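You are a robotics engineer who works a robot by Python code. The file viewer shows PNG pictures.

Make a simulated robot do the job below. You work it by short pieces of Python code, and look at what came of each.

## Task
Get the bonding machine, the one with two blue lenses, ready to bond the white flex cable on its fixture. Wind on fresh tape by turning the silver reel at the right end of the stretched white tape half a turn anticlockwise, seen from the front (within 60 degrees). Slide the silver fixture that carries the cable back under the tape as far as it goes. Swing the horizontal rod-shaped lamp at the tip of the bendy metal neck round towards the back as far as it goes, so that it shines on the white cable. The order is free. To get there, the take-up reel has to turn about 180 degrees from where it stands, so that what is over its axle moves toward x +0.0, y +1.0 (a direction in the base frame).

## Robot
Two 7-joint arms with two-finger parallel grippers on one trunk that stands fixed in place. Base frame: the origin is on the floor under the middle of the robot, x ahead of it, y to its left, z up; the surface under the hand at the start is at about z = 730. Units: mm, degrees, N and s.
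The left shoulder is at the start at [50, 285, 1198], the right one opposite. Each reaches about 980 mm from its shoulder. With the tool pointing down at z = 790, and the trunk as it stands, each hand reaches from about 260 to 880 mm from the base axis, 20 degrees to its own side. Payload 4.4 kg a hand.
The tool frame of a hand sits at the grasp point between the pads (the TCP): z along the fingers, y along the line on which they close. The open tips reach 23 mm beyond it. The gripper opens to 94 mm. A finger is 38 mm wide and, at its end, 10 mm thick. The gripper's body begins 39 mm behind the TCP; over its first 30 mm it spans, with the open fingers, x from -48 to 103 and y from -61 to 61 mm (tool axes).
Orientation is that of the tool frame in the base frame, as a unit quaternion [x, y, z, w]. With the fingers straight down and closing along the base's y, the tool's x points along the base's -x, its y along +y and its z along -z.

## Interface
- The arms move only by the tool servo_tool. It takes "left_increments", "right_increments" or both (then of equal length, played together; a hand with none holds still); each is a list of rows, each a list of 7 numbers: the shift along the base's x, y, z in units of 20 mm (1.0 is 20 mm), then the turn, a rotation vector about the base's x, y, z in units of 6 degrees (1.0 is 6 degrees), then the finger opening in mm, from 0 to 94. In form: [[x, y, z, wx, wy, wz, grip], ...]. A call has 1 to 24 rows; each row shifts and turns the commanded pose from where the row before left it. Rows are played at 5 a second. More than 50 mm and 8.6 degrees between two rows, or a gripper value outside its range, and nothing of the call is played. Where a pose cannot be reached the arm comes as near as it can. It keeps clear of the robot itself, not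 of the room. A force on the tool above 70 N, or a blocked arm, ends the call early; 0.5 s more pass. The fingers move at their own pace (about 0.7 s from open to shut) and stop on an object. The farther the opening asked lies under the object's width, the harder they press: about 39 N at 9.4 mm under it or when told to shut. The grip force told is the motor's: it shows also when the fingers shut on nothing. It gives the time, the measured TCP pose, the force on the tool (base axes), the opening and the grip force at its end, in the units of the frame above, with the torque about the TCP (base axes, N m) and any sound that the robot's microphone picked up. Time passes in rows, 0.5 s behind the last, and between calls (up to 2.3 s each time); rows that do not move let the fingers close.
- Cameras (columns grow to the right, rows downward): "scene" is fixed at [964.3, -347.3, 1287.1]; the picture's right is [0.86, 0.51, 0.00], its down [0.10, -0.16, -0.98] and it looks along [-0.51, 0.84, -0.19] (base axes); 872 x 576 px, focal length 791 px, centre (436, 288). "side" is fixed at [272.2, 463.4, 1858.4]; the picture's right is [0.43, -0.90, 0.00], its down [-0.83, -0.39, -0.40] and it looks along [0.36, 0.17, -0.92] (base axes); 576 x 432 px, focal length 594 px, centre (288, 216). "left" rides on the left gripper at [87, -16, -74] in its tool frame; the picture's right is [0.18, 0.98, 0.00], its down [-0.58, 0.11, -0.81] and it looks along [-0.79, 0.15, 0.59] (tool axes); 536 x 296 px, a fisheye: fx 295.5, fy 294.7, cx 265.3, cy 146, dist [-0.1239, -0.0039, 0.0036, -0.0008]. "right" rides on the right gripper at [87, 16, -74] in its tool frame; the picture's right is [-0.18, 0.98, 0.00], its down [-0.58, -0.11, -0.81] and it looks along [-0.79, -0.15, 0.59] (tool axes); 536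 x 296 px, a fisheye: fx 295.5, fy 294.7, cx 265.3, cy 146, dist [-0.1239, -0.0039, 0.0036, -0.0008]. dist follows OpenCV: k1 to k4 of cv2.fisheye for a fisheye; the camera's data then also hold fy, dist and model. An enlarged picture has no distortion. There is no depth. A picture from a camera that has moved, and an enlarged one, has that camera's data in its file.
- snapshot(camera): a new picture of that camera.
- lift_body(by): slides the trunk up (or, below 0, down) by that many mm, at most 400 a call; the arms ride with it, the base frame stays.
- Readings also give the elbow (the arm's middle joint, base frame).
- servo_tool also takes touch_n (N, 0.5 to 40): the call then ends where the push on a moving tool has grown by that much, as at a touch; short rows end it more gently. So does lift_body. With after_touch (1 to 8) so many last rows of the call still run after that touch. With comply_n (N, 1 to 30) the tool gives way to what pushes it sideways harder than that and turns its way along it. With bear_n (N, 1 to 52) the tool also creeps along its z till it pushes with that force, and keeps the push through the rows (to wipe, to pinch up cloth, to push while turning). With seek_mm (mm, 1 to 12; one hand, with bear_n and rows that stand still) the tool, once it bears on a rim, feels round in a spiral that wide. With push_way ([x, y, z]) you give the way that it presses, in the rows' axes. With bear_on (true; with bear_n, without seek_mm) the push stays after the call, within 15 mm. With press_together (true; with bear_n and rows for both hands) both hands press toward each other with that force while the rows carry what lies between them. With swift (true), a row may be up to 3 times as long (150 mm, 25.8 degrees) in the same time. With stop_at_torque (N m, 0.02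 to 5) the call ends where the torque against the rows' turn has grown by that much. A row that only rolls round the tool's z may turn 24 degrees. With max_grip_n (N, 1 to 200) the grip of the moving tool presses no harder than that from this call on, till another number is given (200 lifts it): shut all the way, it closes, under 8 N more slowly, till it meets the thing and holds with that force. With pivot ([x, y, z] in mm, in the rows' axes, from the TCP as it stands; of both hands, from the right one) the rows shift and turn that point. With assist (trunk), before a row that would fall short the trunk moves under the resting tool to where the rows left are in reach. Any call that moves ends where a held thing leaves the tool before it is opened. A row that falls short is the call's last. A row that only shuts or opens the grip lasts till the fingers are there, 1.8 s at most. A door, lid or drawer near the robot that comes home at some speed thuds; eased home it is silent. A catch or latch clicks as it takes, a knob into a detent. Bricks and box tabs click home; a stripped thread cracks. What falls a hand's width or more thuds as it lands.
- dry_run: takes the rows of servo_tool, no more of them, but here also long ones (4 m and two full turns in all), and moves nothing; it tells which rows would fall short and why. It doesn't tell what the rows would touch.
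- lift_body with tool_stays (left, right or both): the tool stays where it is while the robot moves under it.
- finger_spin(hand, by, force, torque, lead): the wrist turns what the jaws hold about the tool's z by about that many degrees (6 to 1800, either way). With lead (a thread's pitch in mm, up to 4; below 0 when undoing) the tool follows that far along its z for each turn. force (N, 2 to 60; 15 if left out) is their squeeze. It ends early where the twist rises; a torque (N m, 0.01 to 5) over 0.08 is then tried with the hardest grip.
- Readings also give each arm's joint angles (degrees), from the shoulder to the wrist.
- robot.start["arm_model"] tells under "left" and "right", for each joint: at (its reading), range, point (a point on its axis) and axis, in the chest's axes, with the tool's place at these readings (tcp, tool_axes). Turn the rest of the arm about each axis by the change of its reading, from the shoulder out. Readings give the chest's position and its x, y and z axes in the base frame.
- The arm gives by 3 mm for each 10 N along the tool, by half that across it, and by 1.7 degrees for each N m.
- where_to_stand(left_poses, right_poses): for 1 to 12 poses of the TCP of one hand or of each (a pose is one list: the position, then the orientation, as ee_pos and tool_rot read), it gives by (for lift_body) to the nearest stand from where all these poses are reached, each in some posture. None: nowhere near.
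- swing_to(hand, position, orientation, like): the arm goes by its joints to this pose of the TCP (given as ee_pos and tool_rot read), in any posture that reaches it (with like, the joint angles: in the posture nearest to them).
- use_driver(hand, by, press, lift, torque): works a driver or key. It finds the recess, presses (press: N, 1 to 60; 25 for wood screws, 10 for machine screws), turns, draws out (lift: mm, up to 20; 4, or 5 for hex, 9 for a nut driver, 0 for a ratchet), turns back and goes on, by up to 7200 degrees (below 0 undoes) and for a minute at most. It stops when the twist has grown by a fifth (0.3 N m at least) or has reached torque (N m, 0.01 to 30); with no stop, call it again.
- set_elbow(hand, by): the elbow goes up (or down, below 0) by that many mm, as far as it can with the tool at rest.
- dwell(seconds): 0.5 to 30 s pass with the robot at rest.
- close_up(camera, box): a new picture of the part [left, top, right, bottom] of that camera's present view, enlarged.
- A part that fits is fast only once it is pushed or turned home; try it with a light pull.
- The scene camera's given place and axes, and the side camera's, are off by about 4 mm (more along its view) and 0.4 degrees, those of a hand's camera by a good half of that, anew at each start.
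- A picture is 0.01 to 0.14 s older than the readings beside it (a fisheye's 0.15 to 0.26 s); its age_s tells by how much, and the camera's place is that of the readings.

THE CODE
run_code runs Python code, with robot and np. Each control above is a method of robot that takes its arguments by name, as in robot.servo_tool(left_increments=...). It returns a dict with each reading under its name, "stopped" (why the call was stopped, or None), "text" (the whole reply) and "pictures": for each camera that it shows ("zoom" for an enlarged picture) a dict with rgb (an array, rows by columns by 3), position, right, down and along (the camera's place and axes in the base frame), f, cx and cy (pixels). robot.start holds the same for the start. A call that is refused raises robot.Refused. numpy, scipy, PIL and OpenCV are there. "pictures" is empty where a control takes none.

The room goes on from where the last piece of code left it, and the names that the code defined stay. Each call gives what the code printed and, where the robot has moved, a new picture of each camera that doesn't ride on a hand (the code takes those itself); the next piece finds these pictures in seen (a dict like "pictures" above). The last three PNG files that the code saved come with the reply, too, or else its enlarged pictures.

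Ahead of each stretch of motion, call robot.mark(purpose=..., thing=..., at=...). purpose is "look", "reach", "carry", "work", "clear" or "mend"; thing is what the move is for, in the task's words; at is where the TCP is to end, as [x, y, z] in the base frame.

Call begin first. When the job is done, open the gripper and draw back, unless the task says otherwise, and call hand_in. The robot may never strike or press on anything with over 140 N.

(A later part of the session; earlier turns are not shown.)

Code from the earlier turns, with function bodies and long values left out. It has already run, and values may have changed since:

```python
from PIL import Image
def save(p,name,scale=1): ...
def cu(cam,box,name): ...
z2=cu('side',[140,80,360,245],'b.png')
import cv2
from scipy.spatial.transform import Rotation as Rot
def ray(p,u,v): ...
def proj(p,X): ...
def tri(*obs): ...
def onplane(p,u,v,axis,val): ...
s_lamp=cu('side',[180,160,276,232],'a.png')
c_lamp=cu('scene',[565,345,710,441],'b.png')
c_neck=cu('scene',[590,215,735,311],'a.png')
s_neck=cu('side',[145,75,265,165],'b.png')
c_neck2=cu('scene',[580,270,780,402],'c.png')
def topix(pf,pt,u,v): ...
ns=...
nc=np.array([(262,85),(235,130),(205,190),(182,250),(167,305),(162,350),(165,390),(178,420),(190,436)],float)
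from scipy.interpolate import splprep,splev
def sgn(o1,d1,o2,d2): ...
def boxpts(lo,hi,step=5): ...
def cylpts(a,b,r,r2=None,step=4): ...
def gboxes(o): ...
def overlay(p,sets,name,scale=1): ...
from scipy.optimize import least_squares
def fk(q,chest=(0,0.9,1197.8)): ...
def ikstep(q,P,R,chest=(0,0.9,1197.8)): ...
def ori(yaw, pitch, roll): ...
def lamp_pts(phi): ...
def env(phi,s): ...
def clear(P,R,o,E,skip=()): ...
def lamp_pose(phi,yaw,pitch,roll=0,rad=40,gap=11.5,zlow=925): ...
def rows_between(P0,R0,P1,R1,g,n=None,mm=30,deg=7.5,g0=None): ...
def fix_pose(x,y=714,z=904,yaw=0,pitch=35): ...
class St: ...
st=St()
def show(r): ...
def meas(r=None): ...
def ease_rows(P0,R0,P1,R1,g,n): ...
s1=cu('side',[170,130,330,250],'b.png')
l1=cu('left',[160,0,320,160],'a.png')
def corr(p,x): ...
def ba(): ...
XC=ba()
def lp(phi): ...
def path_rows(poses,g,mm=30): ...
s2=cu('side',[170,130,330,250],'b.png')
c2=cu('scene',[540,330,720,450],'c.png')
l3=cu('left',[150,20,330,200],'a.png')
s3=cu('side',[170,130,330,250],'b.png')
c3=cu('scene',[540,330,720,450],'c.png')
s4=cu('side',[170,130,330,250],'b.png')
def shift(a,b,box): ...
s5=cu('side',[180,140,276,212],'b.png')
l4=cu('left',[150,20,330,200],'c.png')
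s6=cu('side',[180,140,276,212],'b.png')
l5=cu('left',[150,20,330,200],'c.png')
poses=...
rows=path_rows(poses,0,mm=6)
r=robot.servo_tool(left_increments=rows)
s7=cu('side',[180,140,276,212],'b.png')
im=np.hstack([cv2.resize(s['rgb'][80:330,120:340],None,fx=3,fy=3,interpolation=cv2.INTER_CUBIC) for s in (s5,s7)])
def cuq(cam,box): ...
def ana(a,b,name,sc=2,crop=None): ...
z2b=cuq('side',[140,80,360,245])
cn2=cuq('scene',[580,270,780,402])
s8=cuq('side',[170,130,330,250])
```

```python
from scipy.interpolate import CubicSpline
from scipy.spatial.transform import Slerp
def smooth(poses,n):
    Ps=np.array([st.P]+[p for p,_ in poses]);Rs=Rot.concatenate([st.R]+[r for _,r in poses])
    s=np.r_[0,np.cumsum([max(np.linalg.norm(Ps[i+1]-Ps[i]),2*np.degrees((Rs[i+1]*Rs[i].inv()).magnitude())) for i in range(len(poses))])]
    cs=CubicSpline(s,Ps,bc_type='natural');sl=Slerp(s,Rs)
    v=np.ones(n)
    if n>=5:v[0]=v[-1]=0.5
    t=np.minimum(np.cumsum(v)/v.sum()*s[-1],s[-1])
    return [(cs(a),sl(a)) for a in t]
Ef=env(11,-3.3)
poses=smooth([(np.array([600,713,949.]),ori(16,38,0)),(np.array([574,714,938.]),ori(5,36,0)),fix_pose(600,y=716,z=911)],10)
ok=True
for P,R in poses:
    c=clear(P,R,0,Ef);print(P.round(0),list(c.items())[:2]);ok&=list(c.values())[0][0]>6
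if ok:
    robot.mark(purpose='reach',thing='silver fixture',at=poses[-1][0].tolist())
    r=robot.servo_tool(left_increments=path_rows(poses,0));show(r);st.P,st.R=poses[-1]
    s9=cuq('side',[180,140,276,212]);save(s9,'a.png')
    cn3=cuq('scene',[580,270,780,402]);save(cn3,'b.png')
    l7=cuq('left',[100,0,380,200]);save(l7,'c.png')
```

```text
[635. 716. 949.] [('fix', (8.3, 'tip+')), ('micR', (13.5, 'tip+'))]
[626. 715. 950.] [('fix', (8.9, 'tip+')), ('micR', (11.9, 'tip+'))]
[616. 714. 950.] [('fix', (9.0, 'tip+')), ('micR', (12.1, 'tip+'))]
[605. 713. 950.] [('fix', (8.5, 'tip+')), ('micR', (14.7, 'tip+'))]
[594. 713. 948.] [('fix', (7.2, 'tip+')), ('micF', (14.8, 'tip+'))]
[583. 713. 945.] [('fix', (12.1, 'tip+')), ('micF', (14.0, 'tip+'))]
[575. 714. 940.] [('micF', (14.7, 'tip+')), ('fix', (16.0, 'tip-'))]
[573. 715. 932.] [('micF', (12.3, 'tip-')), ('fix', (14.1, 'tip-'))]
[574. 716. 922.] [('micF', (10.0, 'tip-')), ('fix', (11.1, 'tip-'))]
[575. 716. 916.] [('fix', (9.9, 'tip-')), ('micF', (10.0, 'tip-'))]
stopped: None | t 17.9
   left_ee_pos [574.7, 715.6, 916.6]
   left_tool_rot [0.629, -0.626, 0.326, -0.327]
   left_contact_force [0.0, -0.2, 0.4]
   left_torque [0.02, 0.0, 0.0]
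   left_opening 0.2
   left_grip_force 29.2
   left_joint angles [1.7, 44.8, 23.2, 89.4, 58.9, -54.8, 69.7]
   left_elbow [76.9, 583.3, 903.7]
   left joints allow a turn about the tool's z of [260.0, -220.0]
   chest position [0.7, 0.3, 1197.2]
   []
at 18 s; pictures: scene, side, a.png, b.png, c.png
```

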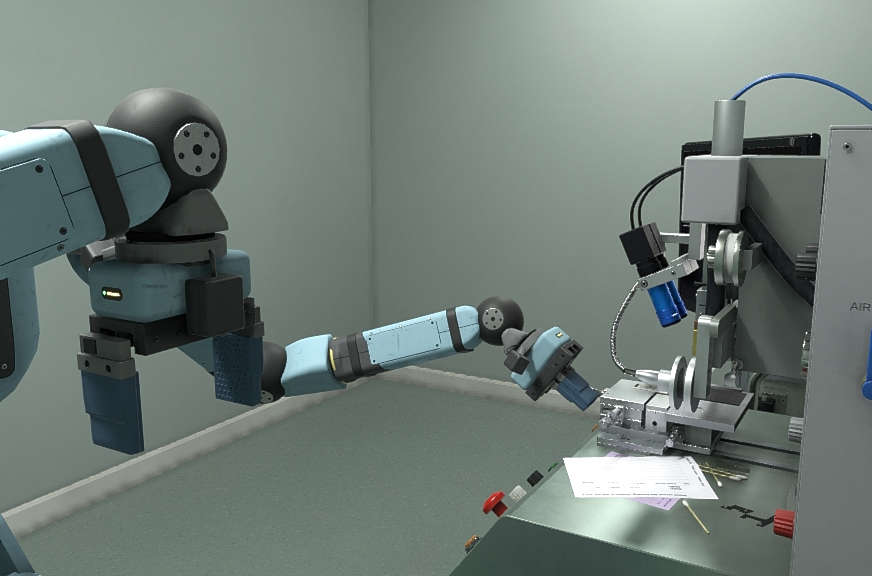

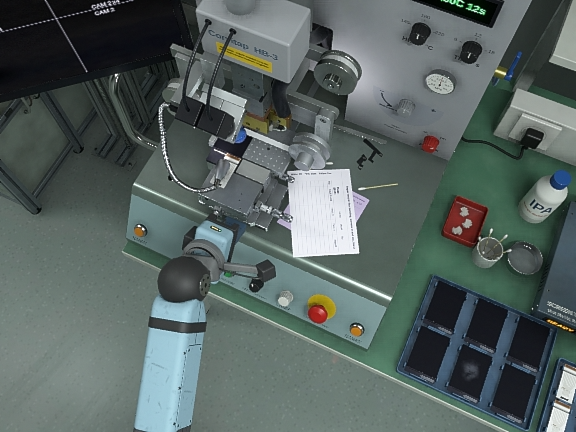

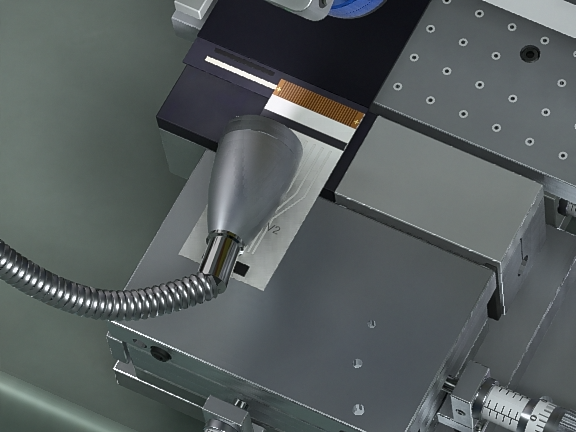

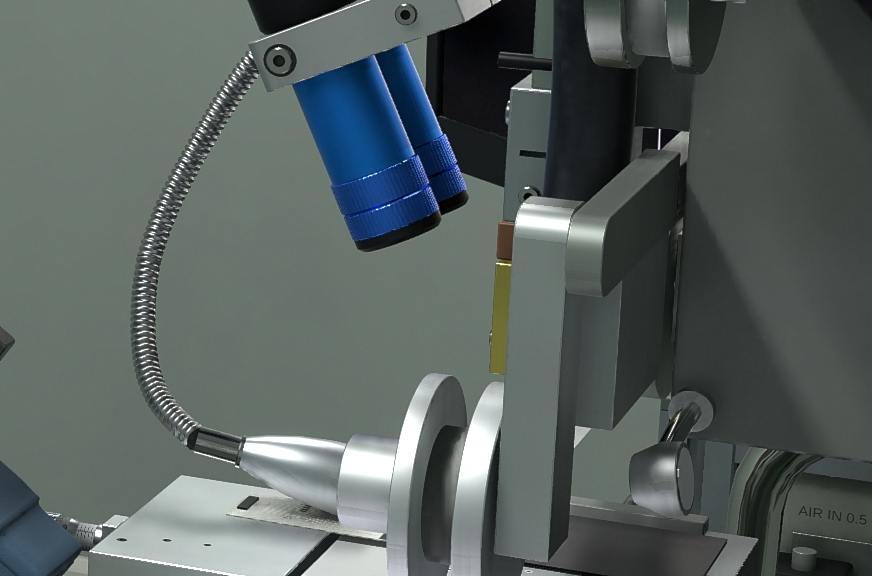

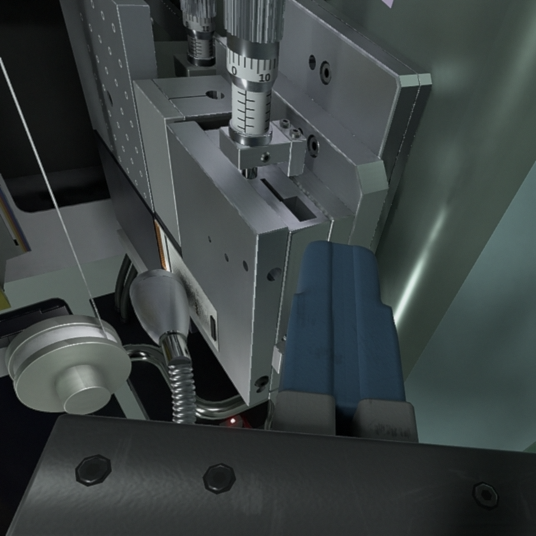

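```python
L7=robot.snapshot(camera='left')['pictures']['left'];L7['cam']='left';L7['R']=meas()[1]
u,v=proj(corr(L7,XC),[650,776,935])[0];print(u,v)
l8=cuq('left',[int(u-40),int(v-40),int(u+40),int(v+40)]);save(l8,'a.png',1.5)
c8=cuq('scene',[565,345,710,441]);save(c8,'b.png')
C=lambda p:corr(p,XC)
print('collar/cone',tri((C(s9),225,243),(C(cn3),241,451),(C(l7),174,340)))
print('orig collar/cone',tri((C(s_lamp),265,181),(C(l1),171,385)))
```

```text
160.38071516380666 116.80400554060176
collar/cone (array([638.2, 772.6, 940. ]), [0.5, 0.8, 1.1])
orig collar/cone (array([625. , 752.8, 943.8]), [0.3, 0.3])
at 18 s; pictures: a.png, b.png
```

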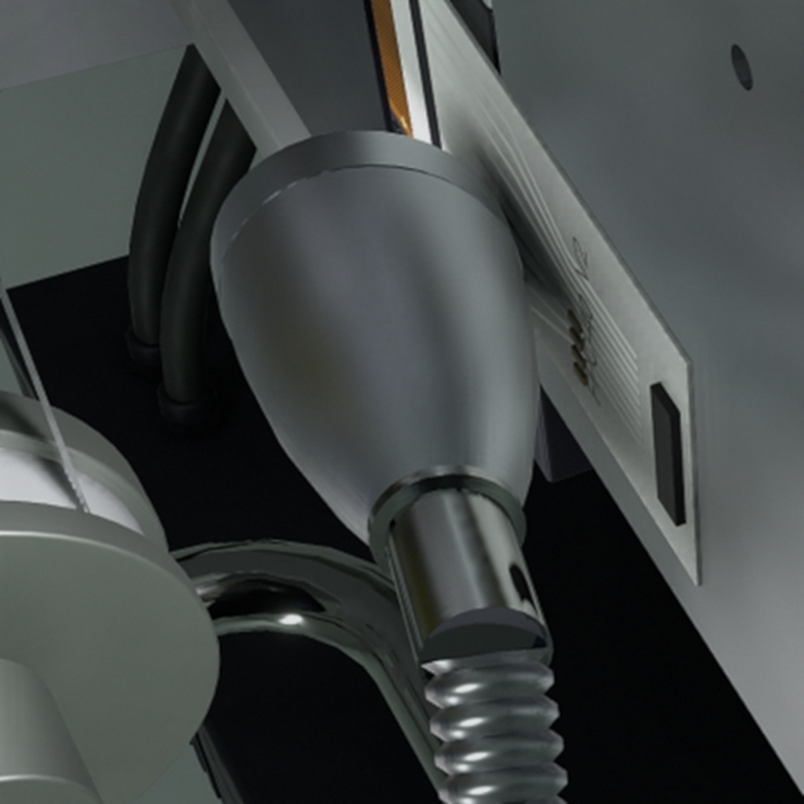

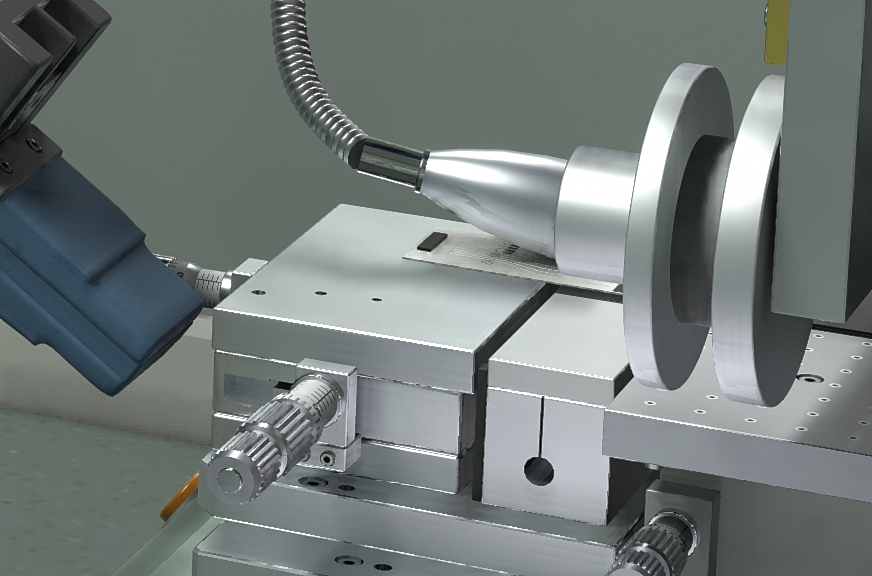

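```python
def dirv(az,el): 
    a,e=np.radians([az,el]);return np.array([np.cos(a)*np.cos(e),np.sin(a)*np.cos(e),np.sin(e)])
def circ(c,d,r,n=360):
    u=np.cross(d,[0,0,1.]);u/=np.linalg.norm(u);v=np.cross(d,u);a=np.linspace(0,2*np.pi,n)[:,None]
    return c+r*(np.cos(a)*u+np.sin(a)*v)
def d2poly(Q,pts):
    pts=np.atleast_2d(np.array(pts,float));a=Q[:-1];b=Q[1:]-a
    t=np.clip(((pts[:,None]-a)*b).sum(2)/np.maximum((b*b).sum(1),1e-12),0,1)
    return np.linalg.norm(pts[:,None]-(a+t[...,None]*b),axis=2).min(1)
def fitlamp(rims,pts,x0,Rr=None):
    def res(x):
        d=dirv(x[3],x[4]);r=[];rr=x[5] if Rr is None else Rr
        for p,q in rims:r.append(d2poly(proj(p,circ(x[:3]+d*54,d,rr)),q)*np.linalg.norm(x[:3]-p['position'])/p['f'])
        for p,l,u,v in pts:r.append((proj(p,x[:3]+d*l)[0]-(u,v))*np.linalg.norm(x[:3]-p['position'])/p['f'])
        return np.concatenate(r)
    s=least_squares(res,x0);d=dirv(*s.x[3:5]);print(s.x.round(1),'face',(s.x[:3]+54*d).round(1),'rms',np.sqrt((s.fun**2).mean()).round(2));return s.x
x_0=fitlamp([(C(l1),np.array([(303,430),(330,392),(400,380),(480,405),(540,455),(558,500),(530,540),(450,548),(370,520),(320,475)])/2),(C(c_lamp),[(292,250),(343,209),(395,255),(345,298)])],
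  [(C(s_lamp),0,214,169),(C(s_lamp),15.5,265,181),(C(s_lamp),54,399,210),(C(l1),0,161,432)],[622,768,945,-74,-10,12.5])
s7['cam']='side'
rim7=(np.array([(985,125),(1010,110),(1050,104),(1100,112),(1150,137),(1190,172),(1210,210)])-(660,0))/3+(120,80)
rim8=np.array([(213,222),(235,180),(270,153),(310,137),(360,130),(410,137),(460,160),(495,195)])/1.5
x_1=fitlamp([(C(s7),rim7),(C(l8),rim8)],[(C(s9),15.5,225,243),(C(c8),15.5,423,171),(C(c8),0,357,153),(C(l8),15.5,447/1.5,520/1.5),(C(l8),0,486/1.5,655/1.5)],[622,768,945,10,-12],Rr=x_0[5])
sn2=cuq('side',[145,75,265,165]);sa=cuq('side',[140,130,236,202]);save(sn2,'a.png',2);save(sa,'b.png',2)
ca=cuq('scene',[560,280,705,376]);save(ca,'c.png',1.5)
```

```text
[621.1 767.2 945.9 -73.1 -11.5  12.1] face [636.5 716.5 935.1] rms 0.39
[623.4 769.3 943.2  11.8 -11.1] face [675.3 780.1 932.8] rms 0.49
at 18 s; pictures: a.png, b.png, c.png
```

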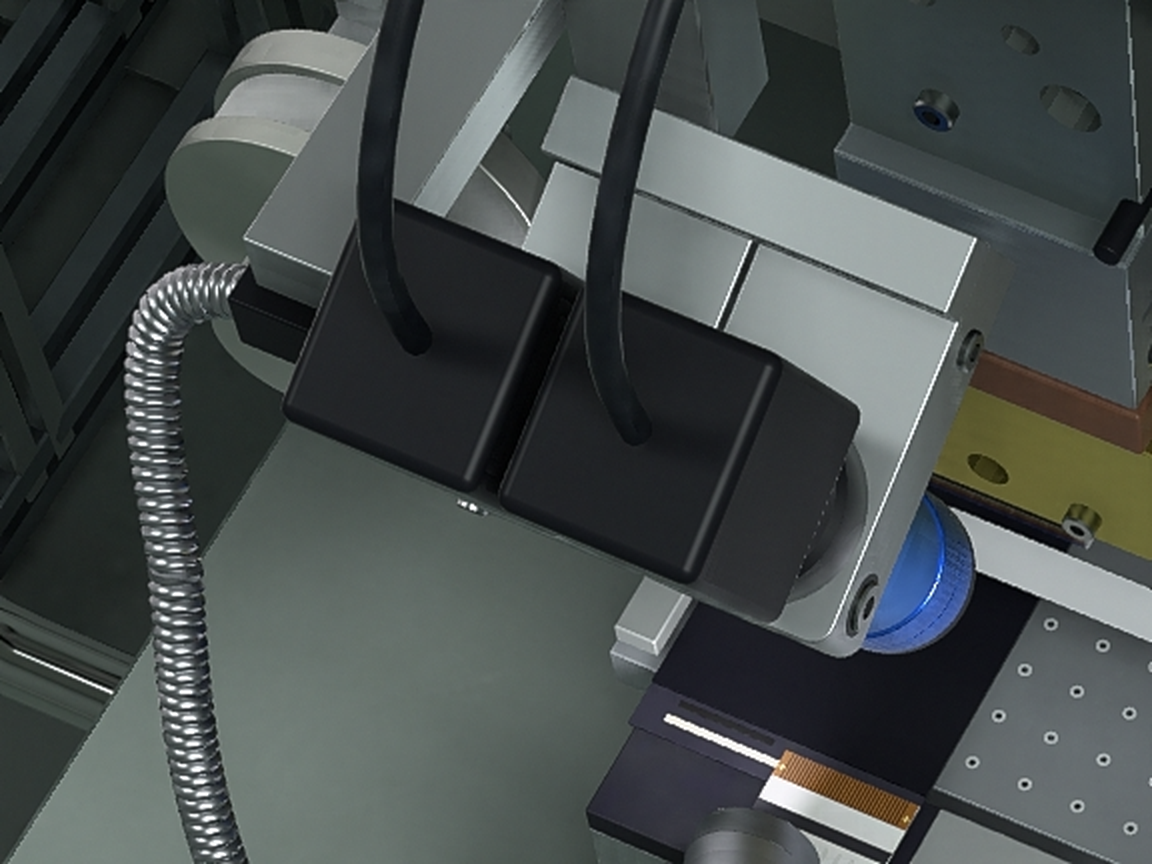

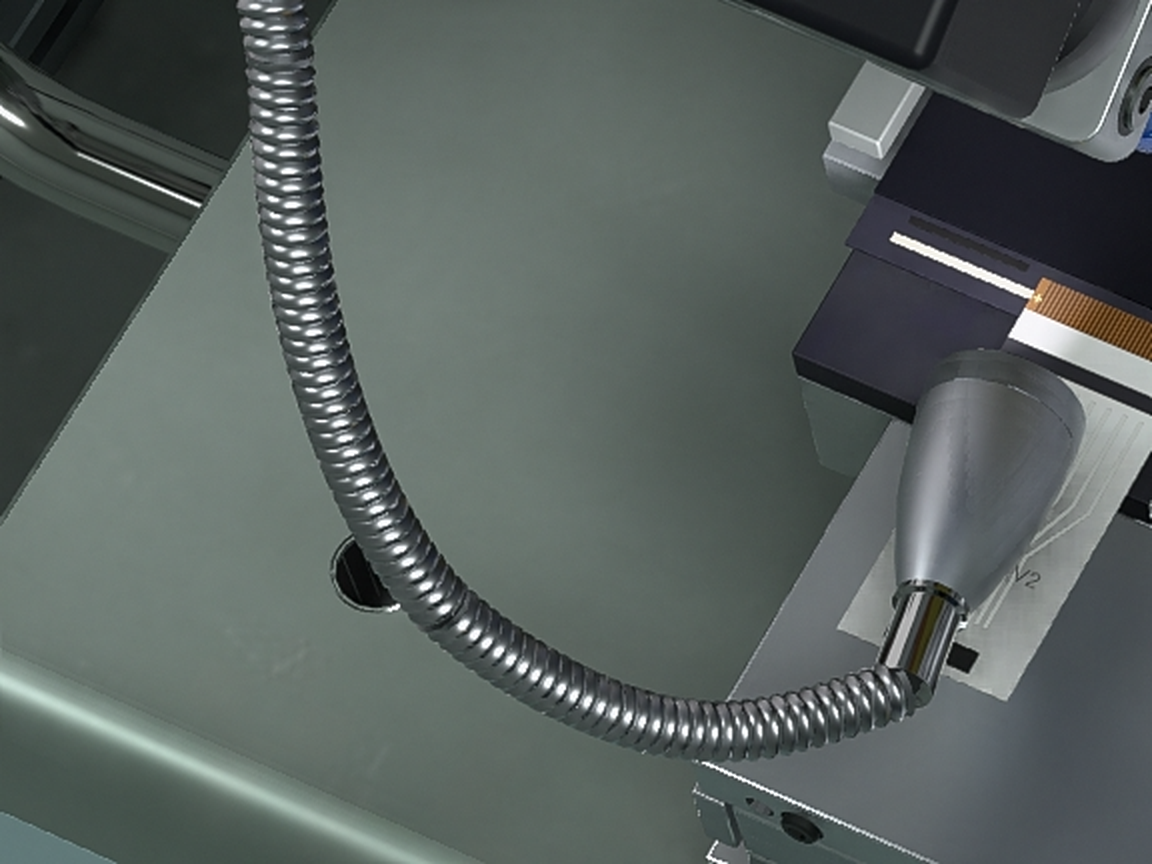

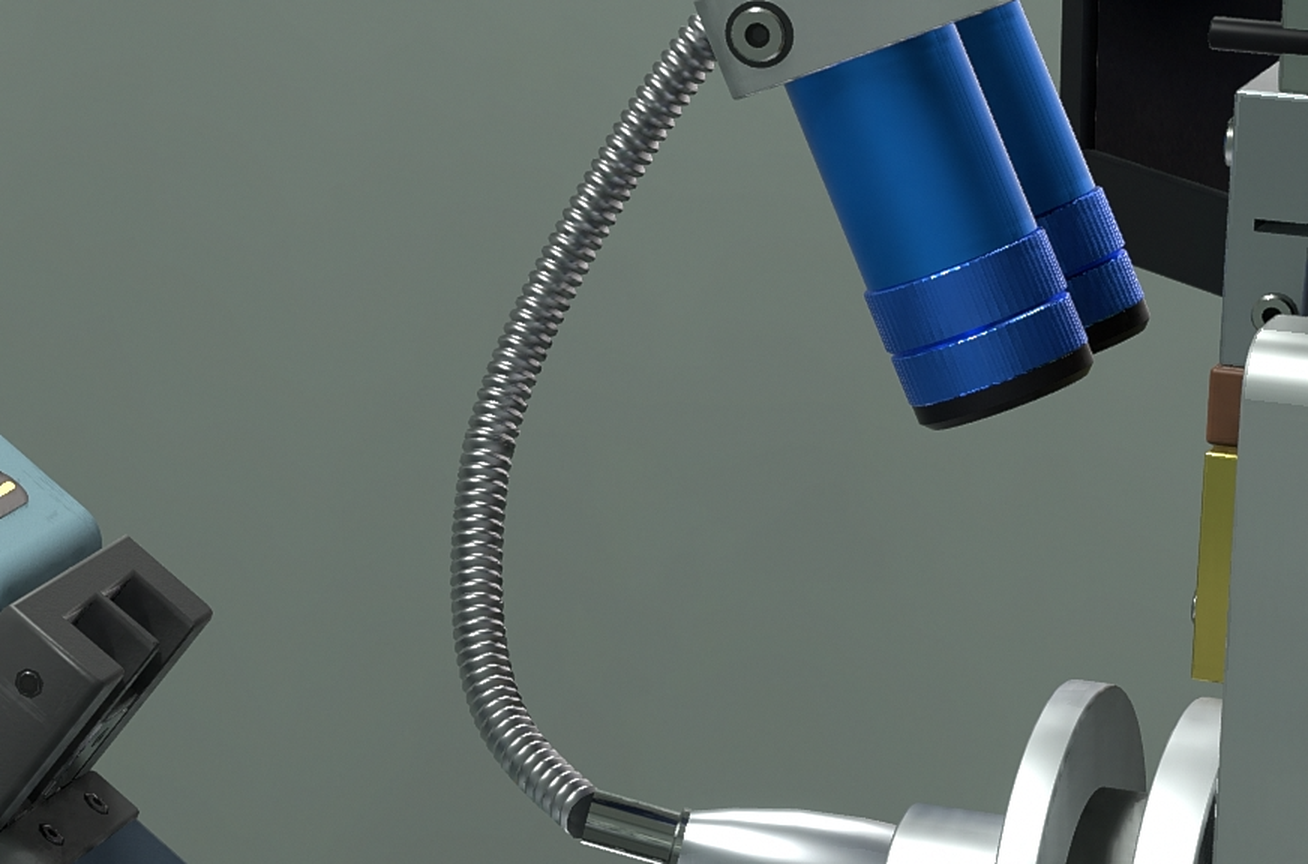

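```python
from scipy.ndimage import gaussian_filter,map_coordinates
def centre(p,pts,hw,n=60):
    g=cv2.cvtColor(p['rgb'],cv2.COLOR_RGB2GRAY).astype(float)
    tck,_=splprep(np.array(pts,float).T,s=0)
    for it in range(3):
        t=np.linspace(0,1,n);Q=np.array(splev(t,tck)).T;D=np.array(splev(t,tck,der=1)).T;D/=np.linalg.norm(D,axis=1)[:,None];N=D[:,::-1]*[1,-1];out=[]
        for q,d,nn in zip(Q,D,N):
            a=np.arange(-hw*1.7,hw*1.7,0.25);b=np.arange(-hw*0.6,hw*0.6,0.5)
            G=q+a[:,None,None]*nn+b[None,:,None]*d
            V=map_coordinates(g,[G[...,1],G[...,0]],order=1,mode='nearest')
            e=np.minimum(np.abs(np.diff(V,axis=1)).mean(1),2.5)
            k=np.convolve(e,np.ones(int(2*hw/0.25)),'same');m=k>k.max()*0.985
            out.append(q+nn*a[m].mean())
        tck,_=splprep(np.array(out).T,s=n*0.4)
    return np.array(splev(np.linspace(0,1,300),tck)).T
S_a=centre(z2,ns,8);S_b=centre(z2b,[(75,64),(63,65),(56,76),(55,100),(58,140),(62,180),(71,220),(89,252),(112,274),(140,286),(170,288),(194,283)],8)
C_a=centre(c_neck2,[(257,92)]+nc[1:-1].tolist()+[(186,431)],13);C_b=centre(cn3,[(245,72),(215,118),(185,170),(160,228),(146,290),(144,345),(153,390),(172,420),(184,431)],13)
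def recon(S,Cc,ps,pc):
    out=[];rs=[ray(ps,*s) for s in S]
    for u,v in Cc[::10]:
        rc=ray(pc,u,v);e=np.array([sgn(*a,*rc) for a in rs]);idx=np.where(np.diff(np.sign(e))!=0)[0]
        if len(idx):out.append(tri((ps,*S[idx[0]]),(pc,u,v))[0])
    return np.array(out)
Na=recon(S_a,C_a,C(z2),C(c_neck2));Nb=recon(S_b,C_b,C(z2b),C(cn3))
print(Na[::2],'\n',Nb[::2])
def dr(p,Q):
    im=cv2.resize(p['rgb'],None,fx=2,fy=2)
    for u,v in Q:cv2.circle(im,(int(u*2+1),int(v*2+1)),1,(255,0,0),-1)
    return im[:900,:600]
Image.fromarray(np.hstack([dr(z2,S_a),dr(z2b,S_b)])).save('a.png');Image.fromarray(np.hstack([dr(c_neck2,C_a),dr(cn3,C_b)])).save('b.png')
ck2=cuq('scene',[590,215,735,311])
Image.fromarray(np.hstack([ana(c_neck,ck2,None,4,(400,150,520,330)),ana(s_neck,sn2,None,4,(50,80,200,260))])).save('c.png')
```

```text
[[ 615.9  845.1 1050.4]
 [ 612.9  842.4 1042.8]
 [ 609.6  840.4 1035.1]
 [ 606.5  838.2 1027.3]
 [ 603.9  835.8 1019.7]
 [ 601.5  832.5 1012. ]
 [ 599.5  828.9 1004.2]
 [ 597.2  827.3  996. ]
 [ 596.6  821.2  988.5]
 [ 597.1  813.8  981.6]
 [ 597.6  808.5  974.1]
 [ 599.2  802.2  967. ]
 [ 601.6  796.6  959.9]
 [ 604.1  794.1  952.4]] 
 [[ 613.   840.4 1057.9]
 [ 609.   837.8 1050. ]
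 [ 604.8  835.9 1042. ]
 [ 601.   833.6 1033.8]
 [ 597.5  830.8 1025.7]
 [ 594.4  827.6 1017.4]
 [ 591.6  825.1 1008.9]
 [ 589.7  822.1 1000.3]
 [ 589.1  816.4  992. ]
 [ 589.9  809.8  984.1]
 [ 591.3  803.4  976. ]
 [ 594.1  796.8  968.5]
 [ 597.6  792.1  960.8]
 [ 601.1  791.4  952.6]
 [ 604.   798.6  943.1]]
at 18 s; pictures: a.png, b.png, c.png
```

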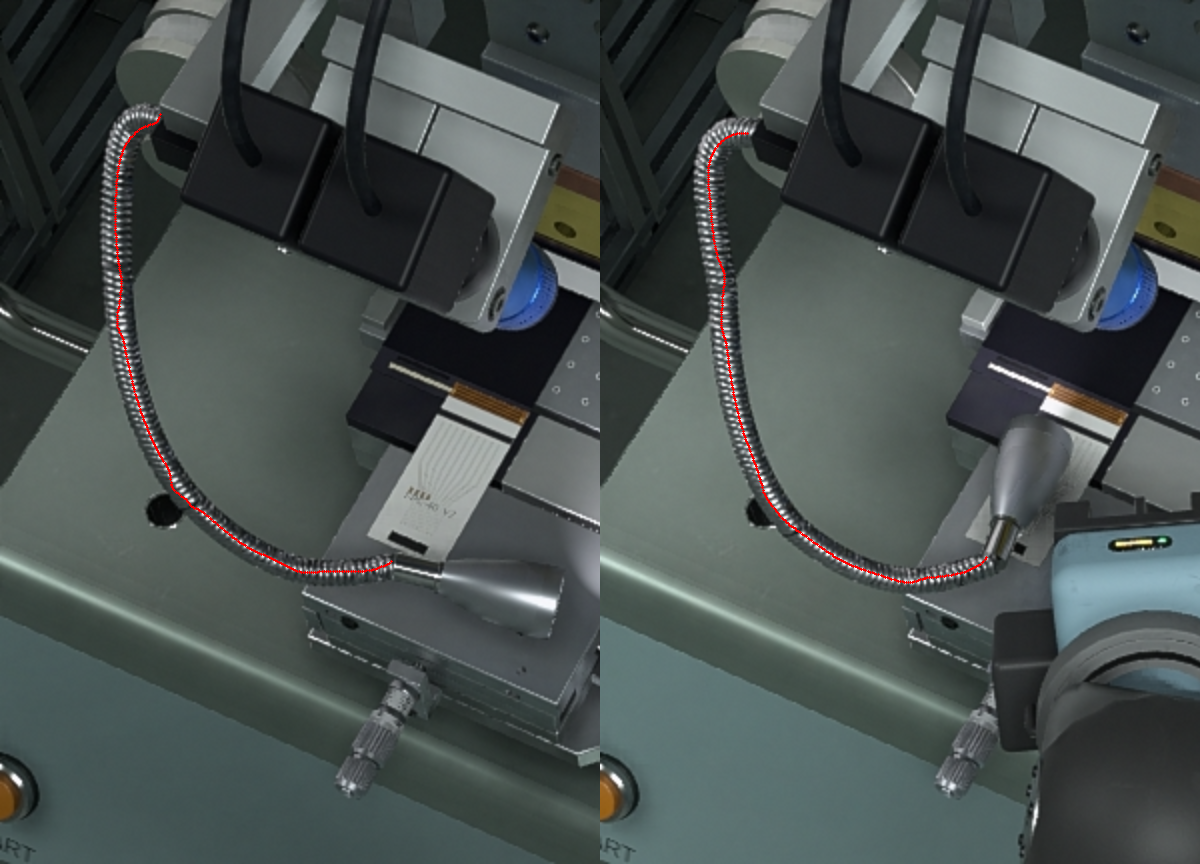

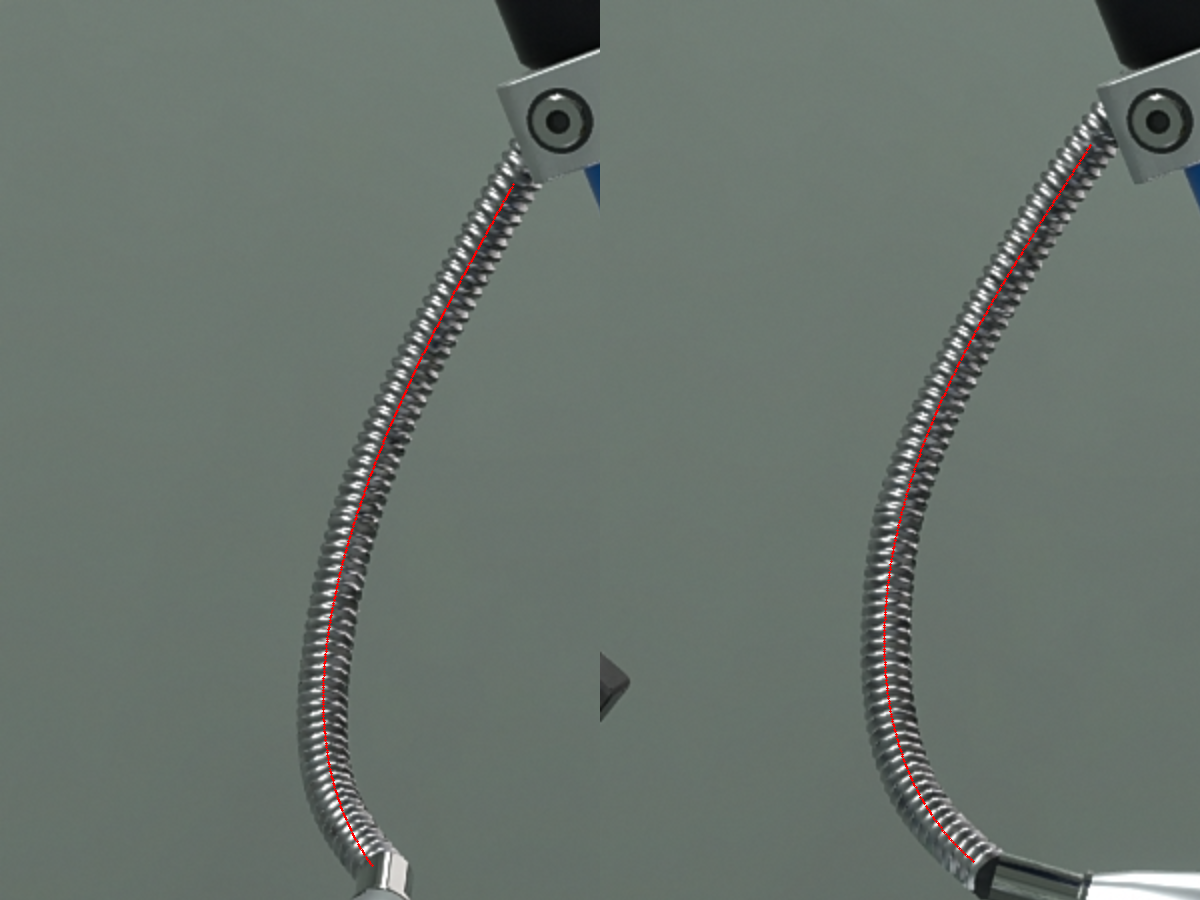

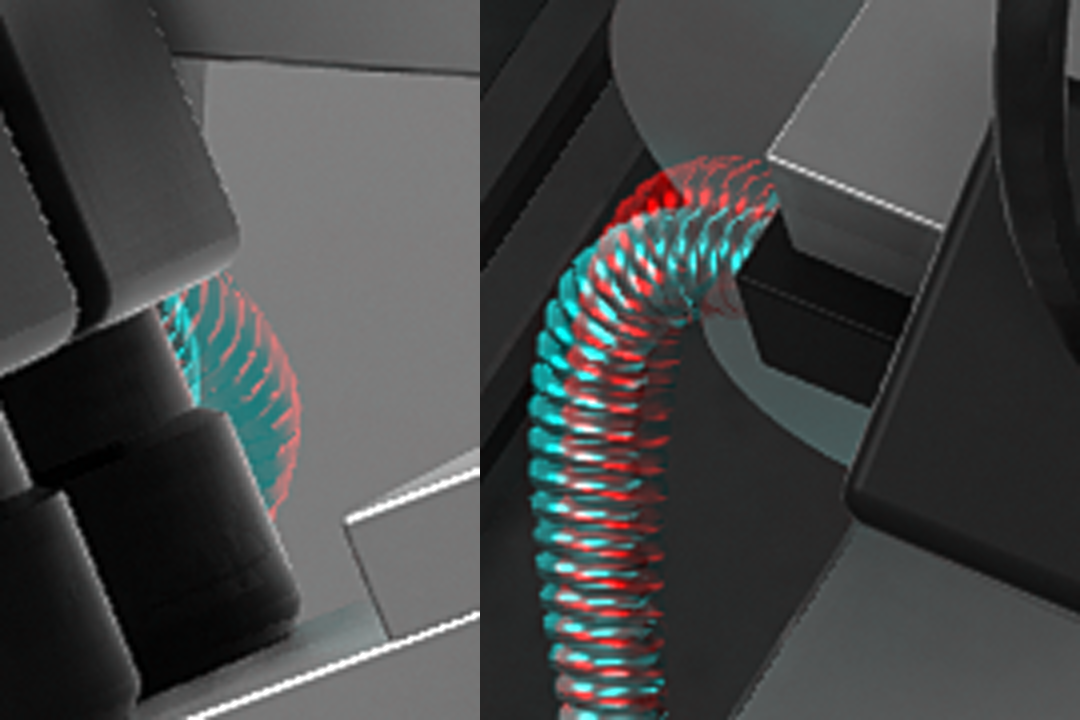

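```python
for p in (s2,s3,s4,s5,s6):p['cam']='side'
for p in (c2,c3):p['cam']='scene'
l3['cam']=l4['cam']=l5['cam']='left'
l3['R']=Rot.from_quat([0.806,-0.398,0.193,-0.394]);l4['R']=Rot.from_quat([0.808,-0.394,0.193,-0.393]);l5['R']=Rot.from_quat([0.815,-0.38,0.185,-0.397])
def crop(p,box,sc,curves=()):
    im=cv2.resize(p['rgb'][box[1]:box[3],box[0]:box[2]],None,fx=sc,fy=sc,interpolation=cv2.INTER_CUBIC)
    for Q in curves:
        for u,v in proj(C(p),Q):cv2.circle(im,(int((u-box[0])*sc),int((v-box[1])*sc)),1,(255,0,0),-1)
    return im
rim3=(np.array([(728,92),(752,72),(785,66),(820,77),(860,103),(890,135),(903,165)])-(480,0))/4+(130,90)
rim4=(np.array([(1190,88),(1215,68),(1250,62),(1285,70),(1325,95),(1353,130),(1364,158)])-(960,0))/4+(130,90)
x_3=fitlamp([(C(s3),rim3),(C(l3),[(205,247),(212,238),(240,227),(270,220),(288,217)])],[(C(s3),15.5,130+(682-480)/4,90+372/4),(C(s3),0,130+(640-480)/4,90+452/4)],[622,768,945,3,-11],Rr=12.1)
x_4=fitlamp([(C(s4),rim4),(C(l4),[(206,249),(213,240),(241,229),(270,221),(288,218)])],[(C(s4),15.5,130+(1156-960)/4,90+368/4),(C(s4),0,130+(1117-960)/4,90+450/4)],[622,768,945,3,-11],Rr=12.1)
def lc(x):
    d=dirv(x[3],x[4]);return [circ(x[:3]+54*d,d,12.1,60),circ(x[:3]+15.5*d,d,5.7,30),circ(x[:3],d,4.8,30)]
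Image.fromarray(np.hstack([crop(s3,(140,90,250,230),4,lc(x_3)),crop(s4,(140,90,250,230),4,lc(x_4)),crop(s8,(140,90,250,230),4,lc(x_1))])).save('a.png')
Image.fromarray(np.vstack([np.hstack([crop(s,(0,140,80,220),6) for s in (s1,s3,s8)]),np.hstack([crop(c_neck2,(130,220,210,300),6),crop(cn3,(110,220,190,300),6),crop(cn3,(150,400,230,480),6)])])).save('b.png')
```

```text
[623.6 765.1 949.5   5.8 -14.4] face [675.6 770.4 936. ] rms 0.52
[625.5 766.9 945.5   7.9 -13.9] face [677.4 774.1 932.5] rms 0.39
at 18 s; pictures: a.png, b.png
```

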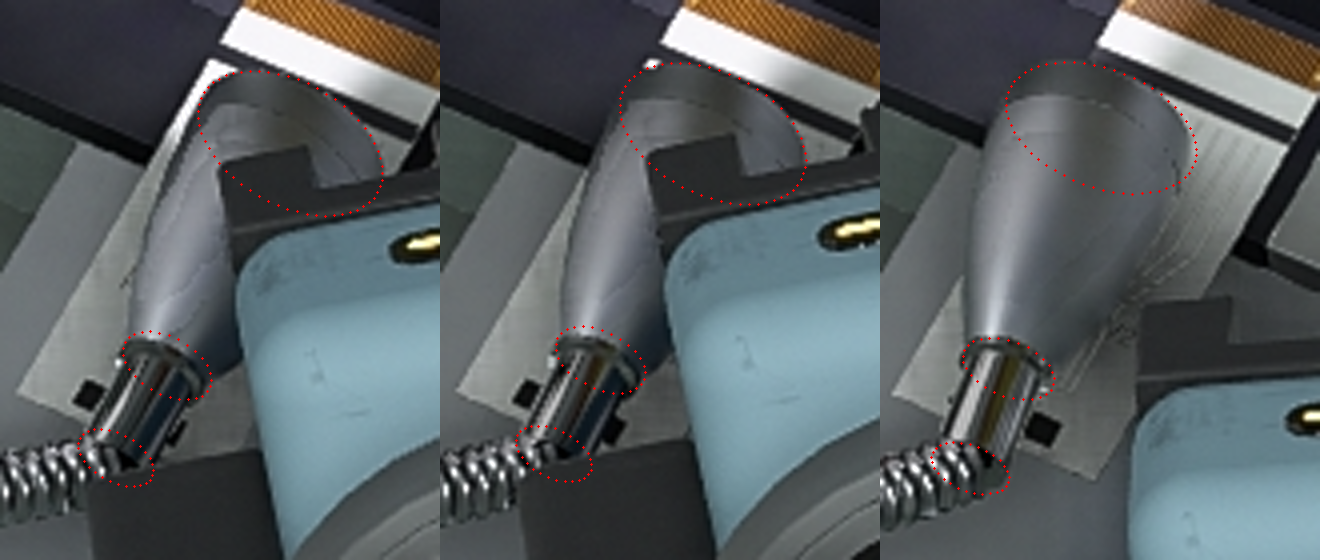

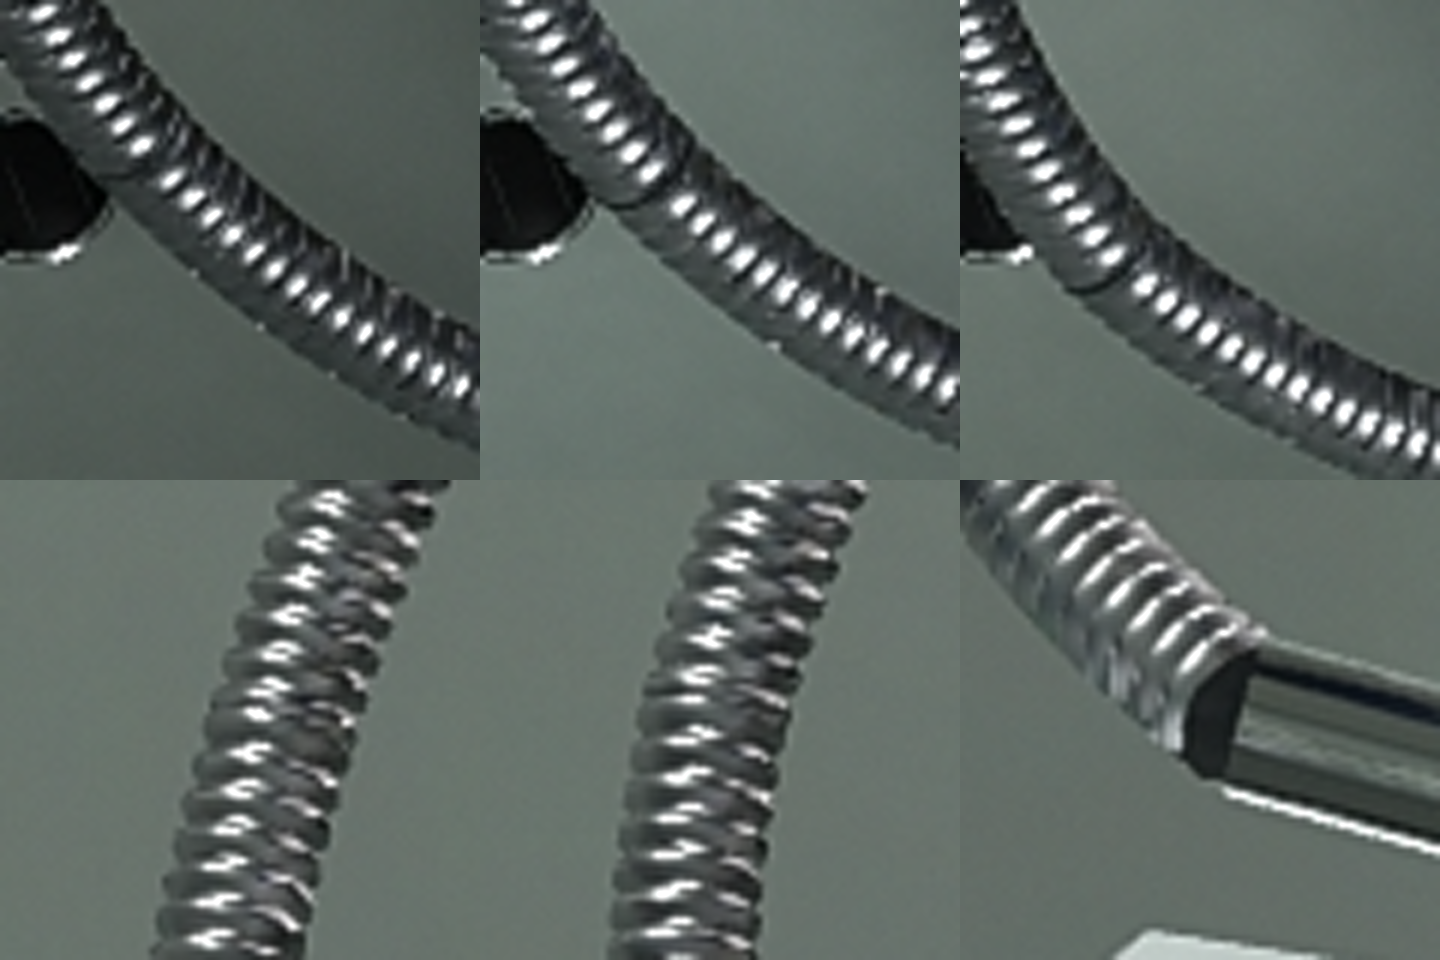

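```python
J2a=tri((C(s1),24.5,165.8),(C(c_neck2),177.5,261.7));J2b=tri((C(s8),24.7,183.3),(C(cn3),149.7,258.3));print(J2a,J2b);J2a=J2a[0];J2b=J2b[0]
PIV0=np.array([621.8,767.4,945.9])
def rigid(A,B):
    A=np.array(A);B=np.array(B);r,_=Rot.align_vectors(B-B.mean(0),A-A.mean(0));t=B.mean(0)-r.apply(A.mean(0));return r,t,(r.apply(A)+t-B).round(1)
rT,tT,e=rigid([x_1[:3],x_1[:3]+54*dirv(*x_1[3:5]),J2b],[PIV0,PIV0+54*dirv(3.5,-11.1),J2a]);print(np.degrees(rT.as_rotvec()).round(1),e)
# last stretch of the neck now: cubic Bezier fitted to three views
def bez(x,a,b,n=60):
    t=np.linspace(0,1,n)[:,None];return (1-t)**3*a+3*t*(1-t)**2*x[:3]+3*t*t*(1-t)*x[3:]+t**3*b
vs=[(C(sa),np.array([(500,650),(570,690),(650,720),(740,732),(820,720),(880,698)])/2),(C(cn3),C_b[(C_b[:,1]>270)][::12]),(C(l7),[(179,372),(183,395),(184,418)])]
x0=np.r_[J2b+(0,-15,-20),x_1[:3]+(-20,12,5)]
s=least_squares(lambda x:np.concatenate([d2poly(proj(p,bez(x,J2b,x_1[:3])),q)*np.linalg.norm(J2b-p['position'])/p['f'] for p,q in vs]+[(x-x0)*0.02]),x0)
NB=bez(s.x,J2b,x_1[:3]);print(NB[::6].round(1),np.abs(s.fun).max())
sub=NB[18:50];cen=sub.mean(0);U,S_,Vt=np.linalg.svd(sub-cen);print(cen,S_,Vt.round(2))
neck=np.vstack([[(651,842,1112),(633,843,1090)],Nb[:15:3],NB[::5],[x_1[:3]]]);PIV=x_1[:3].copy()
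En=env(11.8,-3.3)
yv=Vt[2]*np.sign(Vt[2][1])
def grip_ori(yaw):
    h=dirv(yaw,0);z=h+np.array([0,0,-(h@yv)/yv[2]]);z/=np.linalg.norm(z);return Rot.from_matrix(np.array([np.cross(yv,z),yv,z]).T)
for yaw in(-10,-20,-30):
    Rg=grip_ori(yaw);Pg=cen-Rg.apply([0,0,6]);print(yaw,Rg.as_matrix().T.round(2),Pg.round(1))
    print(' neck in tool',Rg.inv().apply(NB[::6]-Pg).round(1).tolist())
    print(' ',clear(Pg,Rg,32,En));print(' ',clear(rT.apply(Pg)+tT,rT*Rg,32,En,skip=('neck',)))
    print(' ',ikstep(st.last['left_joint angles'],Pg,Rg))
```

```text
(array([597.3, 820.4, 991.1]), [0.7, 0.7]) (array([588.9, 815.3, 992.4]), [0.5, 0.5])
[-3.6  0.4 -8.7] [[ 0.7  0.1 -0.1]
 [ 0.6 -1.  -0.9]
 [-1.4  0.8  0.9]]
[[588.9 815.3 992.4]
 [589.8 809.8 985.2]
 [591.  804.9 978.4]
 [592.6 800.4 971.9]
 [594.8 796.1 966. ]
 [597.6 792.  960.5]
 [601.2 787.8 955.7]
 [605.6 783.5 951.4]
 [610.9 778.9 947.8]
 [617.3 773.9 945. ]] 0.7133749782925286
[600.55912648 789.43347468 958.32793646] [64.40918783  5.98344169  0.25016417] [[ 0.5  -0.58 -0.65]
 [ 0.76 -0.06  0.64]
 [-0.41 -0.82  0.41]]
-10 [[ 0.38 -0.56 -0.74]
 [ 0.41  0.82 -0.41]
 [ 0.83 -0.15  0.54]] [595.6 790.3 955.1]
 neck in tool [[-44.0, 2.4, 10.8], [-35.3, 1.2, 8.5], [-27.1, 0.5, 6.5], [-19.2, 0.1, 5.1], [-11.6, -0.0, 4.4], [-4.1, -0.0, 4.4], [3.1, 0.0, 5.3], [10.3, 0.0, 7.3], [17.6, -0.1, 10.5], [24.9, -0.4, 15.0]]
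  {'panel': (2.1, 'cam'), 'fix': (7.5, 'fing+'), 'micF': (8.7, 'body'), 'neck': (11.5, 'tip-'), 'lamp': (14.0, 'tip+')}
  {'panel': (5.4, 'cam'), 'fix': (6.0, 'fing+'), 'lamp': (11.6, 'tip+'), 'micF': (15.3, 'body'), 'table': (18.2, 'cam')}
  (array([ 13.94979717,  60.43821252, -18.05164192,  54.93078489,
        34.53148911,  59.26801307,  66.40170974]), np.float64(4.638490636395779e-06))
-20 [[ 0.07 -0.47 -0.88]
 [ 0.41  0.82 -0.41]
 [ 0.91 -0.33  0.25]] [595.1 791.4 956.8]
 neck in tool [[-43.0, 2.4, -4.7], [-34.0, 1.2, -3.9], [-25.6, 0.5, -2.9], [-17.7, 0.1, -1.5], [-10.3, -0.0, 0.5], [-3.3, -0.0, 3.1], [3.2, 0.0, 6.5], [9.2, 0.0, 10.8], [14.9, -0.1, 16.3], [20.2, -0.4, 23.1]]
  {'fix': (11.2, 'fing+'), 'neck': (11.3, 'tip-'), 'lamp': (13.2, 'tip+'), 'panel': (14.6, 'cam'), 'micF': (29.1, 'cam')}
  {'lamp': (10.6, 'tip+'), 'fix': (10.9, 'fing+'), 'panel': (17.6, 'cam'), 'micF': (29.9, 'cam'), 'table': (40.3, 'body')}
  (array([-66.        , 121.7584182 ,  -3.70943161,  58.94342326,
       104.16003634,  89.47625155,  60.15877688]), np.float64(0.4600561106676943))
-30 [[-0.31 -0.3  -0.9 ]
 [ 0.41  0.82 -0.41]
 [ 0.86 -0.5  -0.13]] [595.4 792.4 959.1]
 neck in tool [[-34.9, 2.4, -21.2], [-27.0, 1.2, -16.9], [-19.8, 0.5, -12.5], [-13.1, 0.1, -8.0], [-7.1, -0.0, -3.2], [-1.8, -0.0, 2.0], [2.7, 0.0, 7.7], [6.5, 0.0, 14.2], [9.4, -0.1, 21.5], [11.5, -0.4, 29.8]]
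  {'fix': (9.4, 'tip+'), 'neck': (11.3, 'fing+'), 'lamp': (17.0, 'tip+'), 'micF': (29.2, 'tip+'), 'panel': (45.6, 'cam')}
  {'fix': (10.4, 'tip+'), 'lamp': (14.7, 'tip+'), 'micF': (29.3, 'tip+'), 'panel': (47.3, 'cam'), 'table': (61.8, 'rail')}
  (array([ 20.46989327,  47.47511894,  24.94431172,  54.89984697,
       108.62148605, -72.89101436, -55.16015838]), np.float64(8.925305159655378e-06))
at 18 s; pictures: none, as the robot has not moved
```

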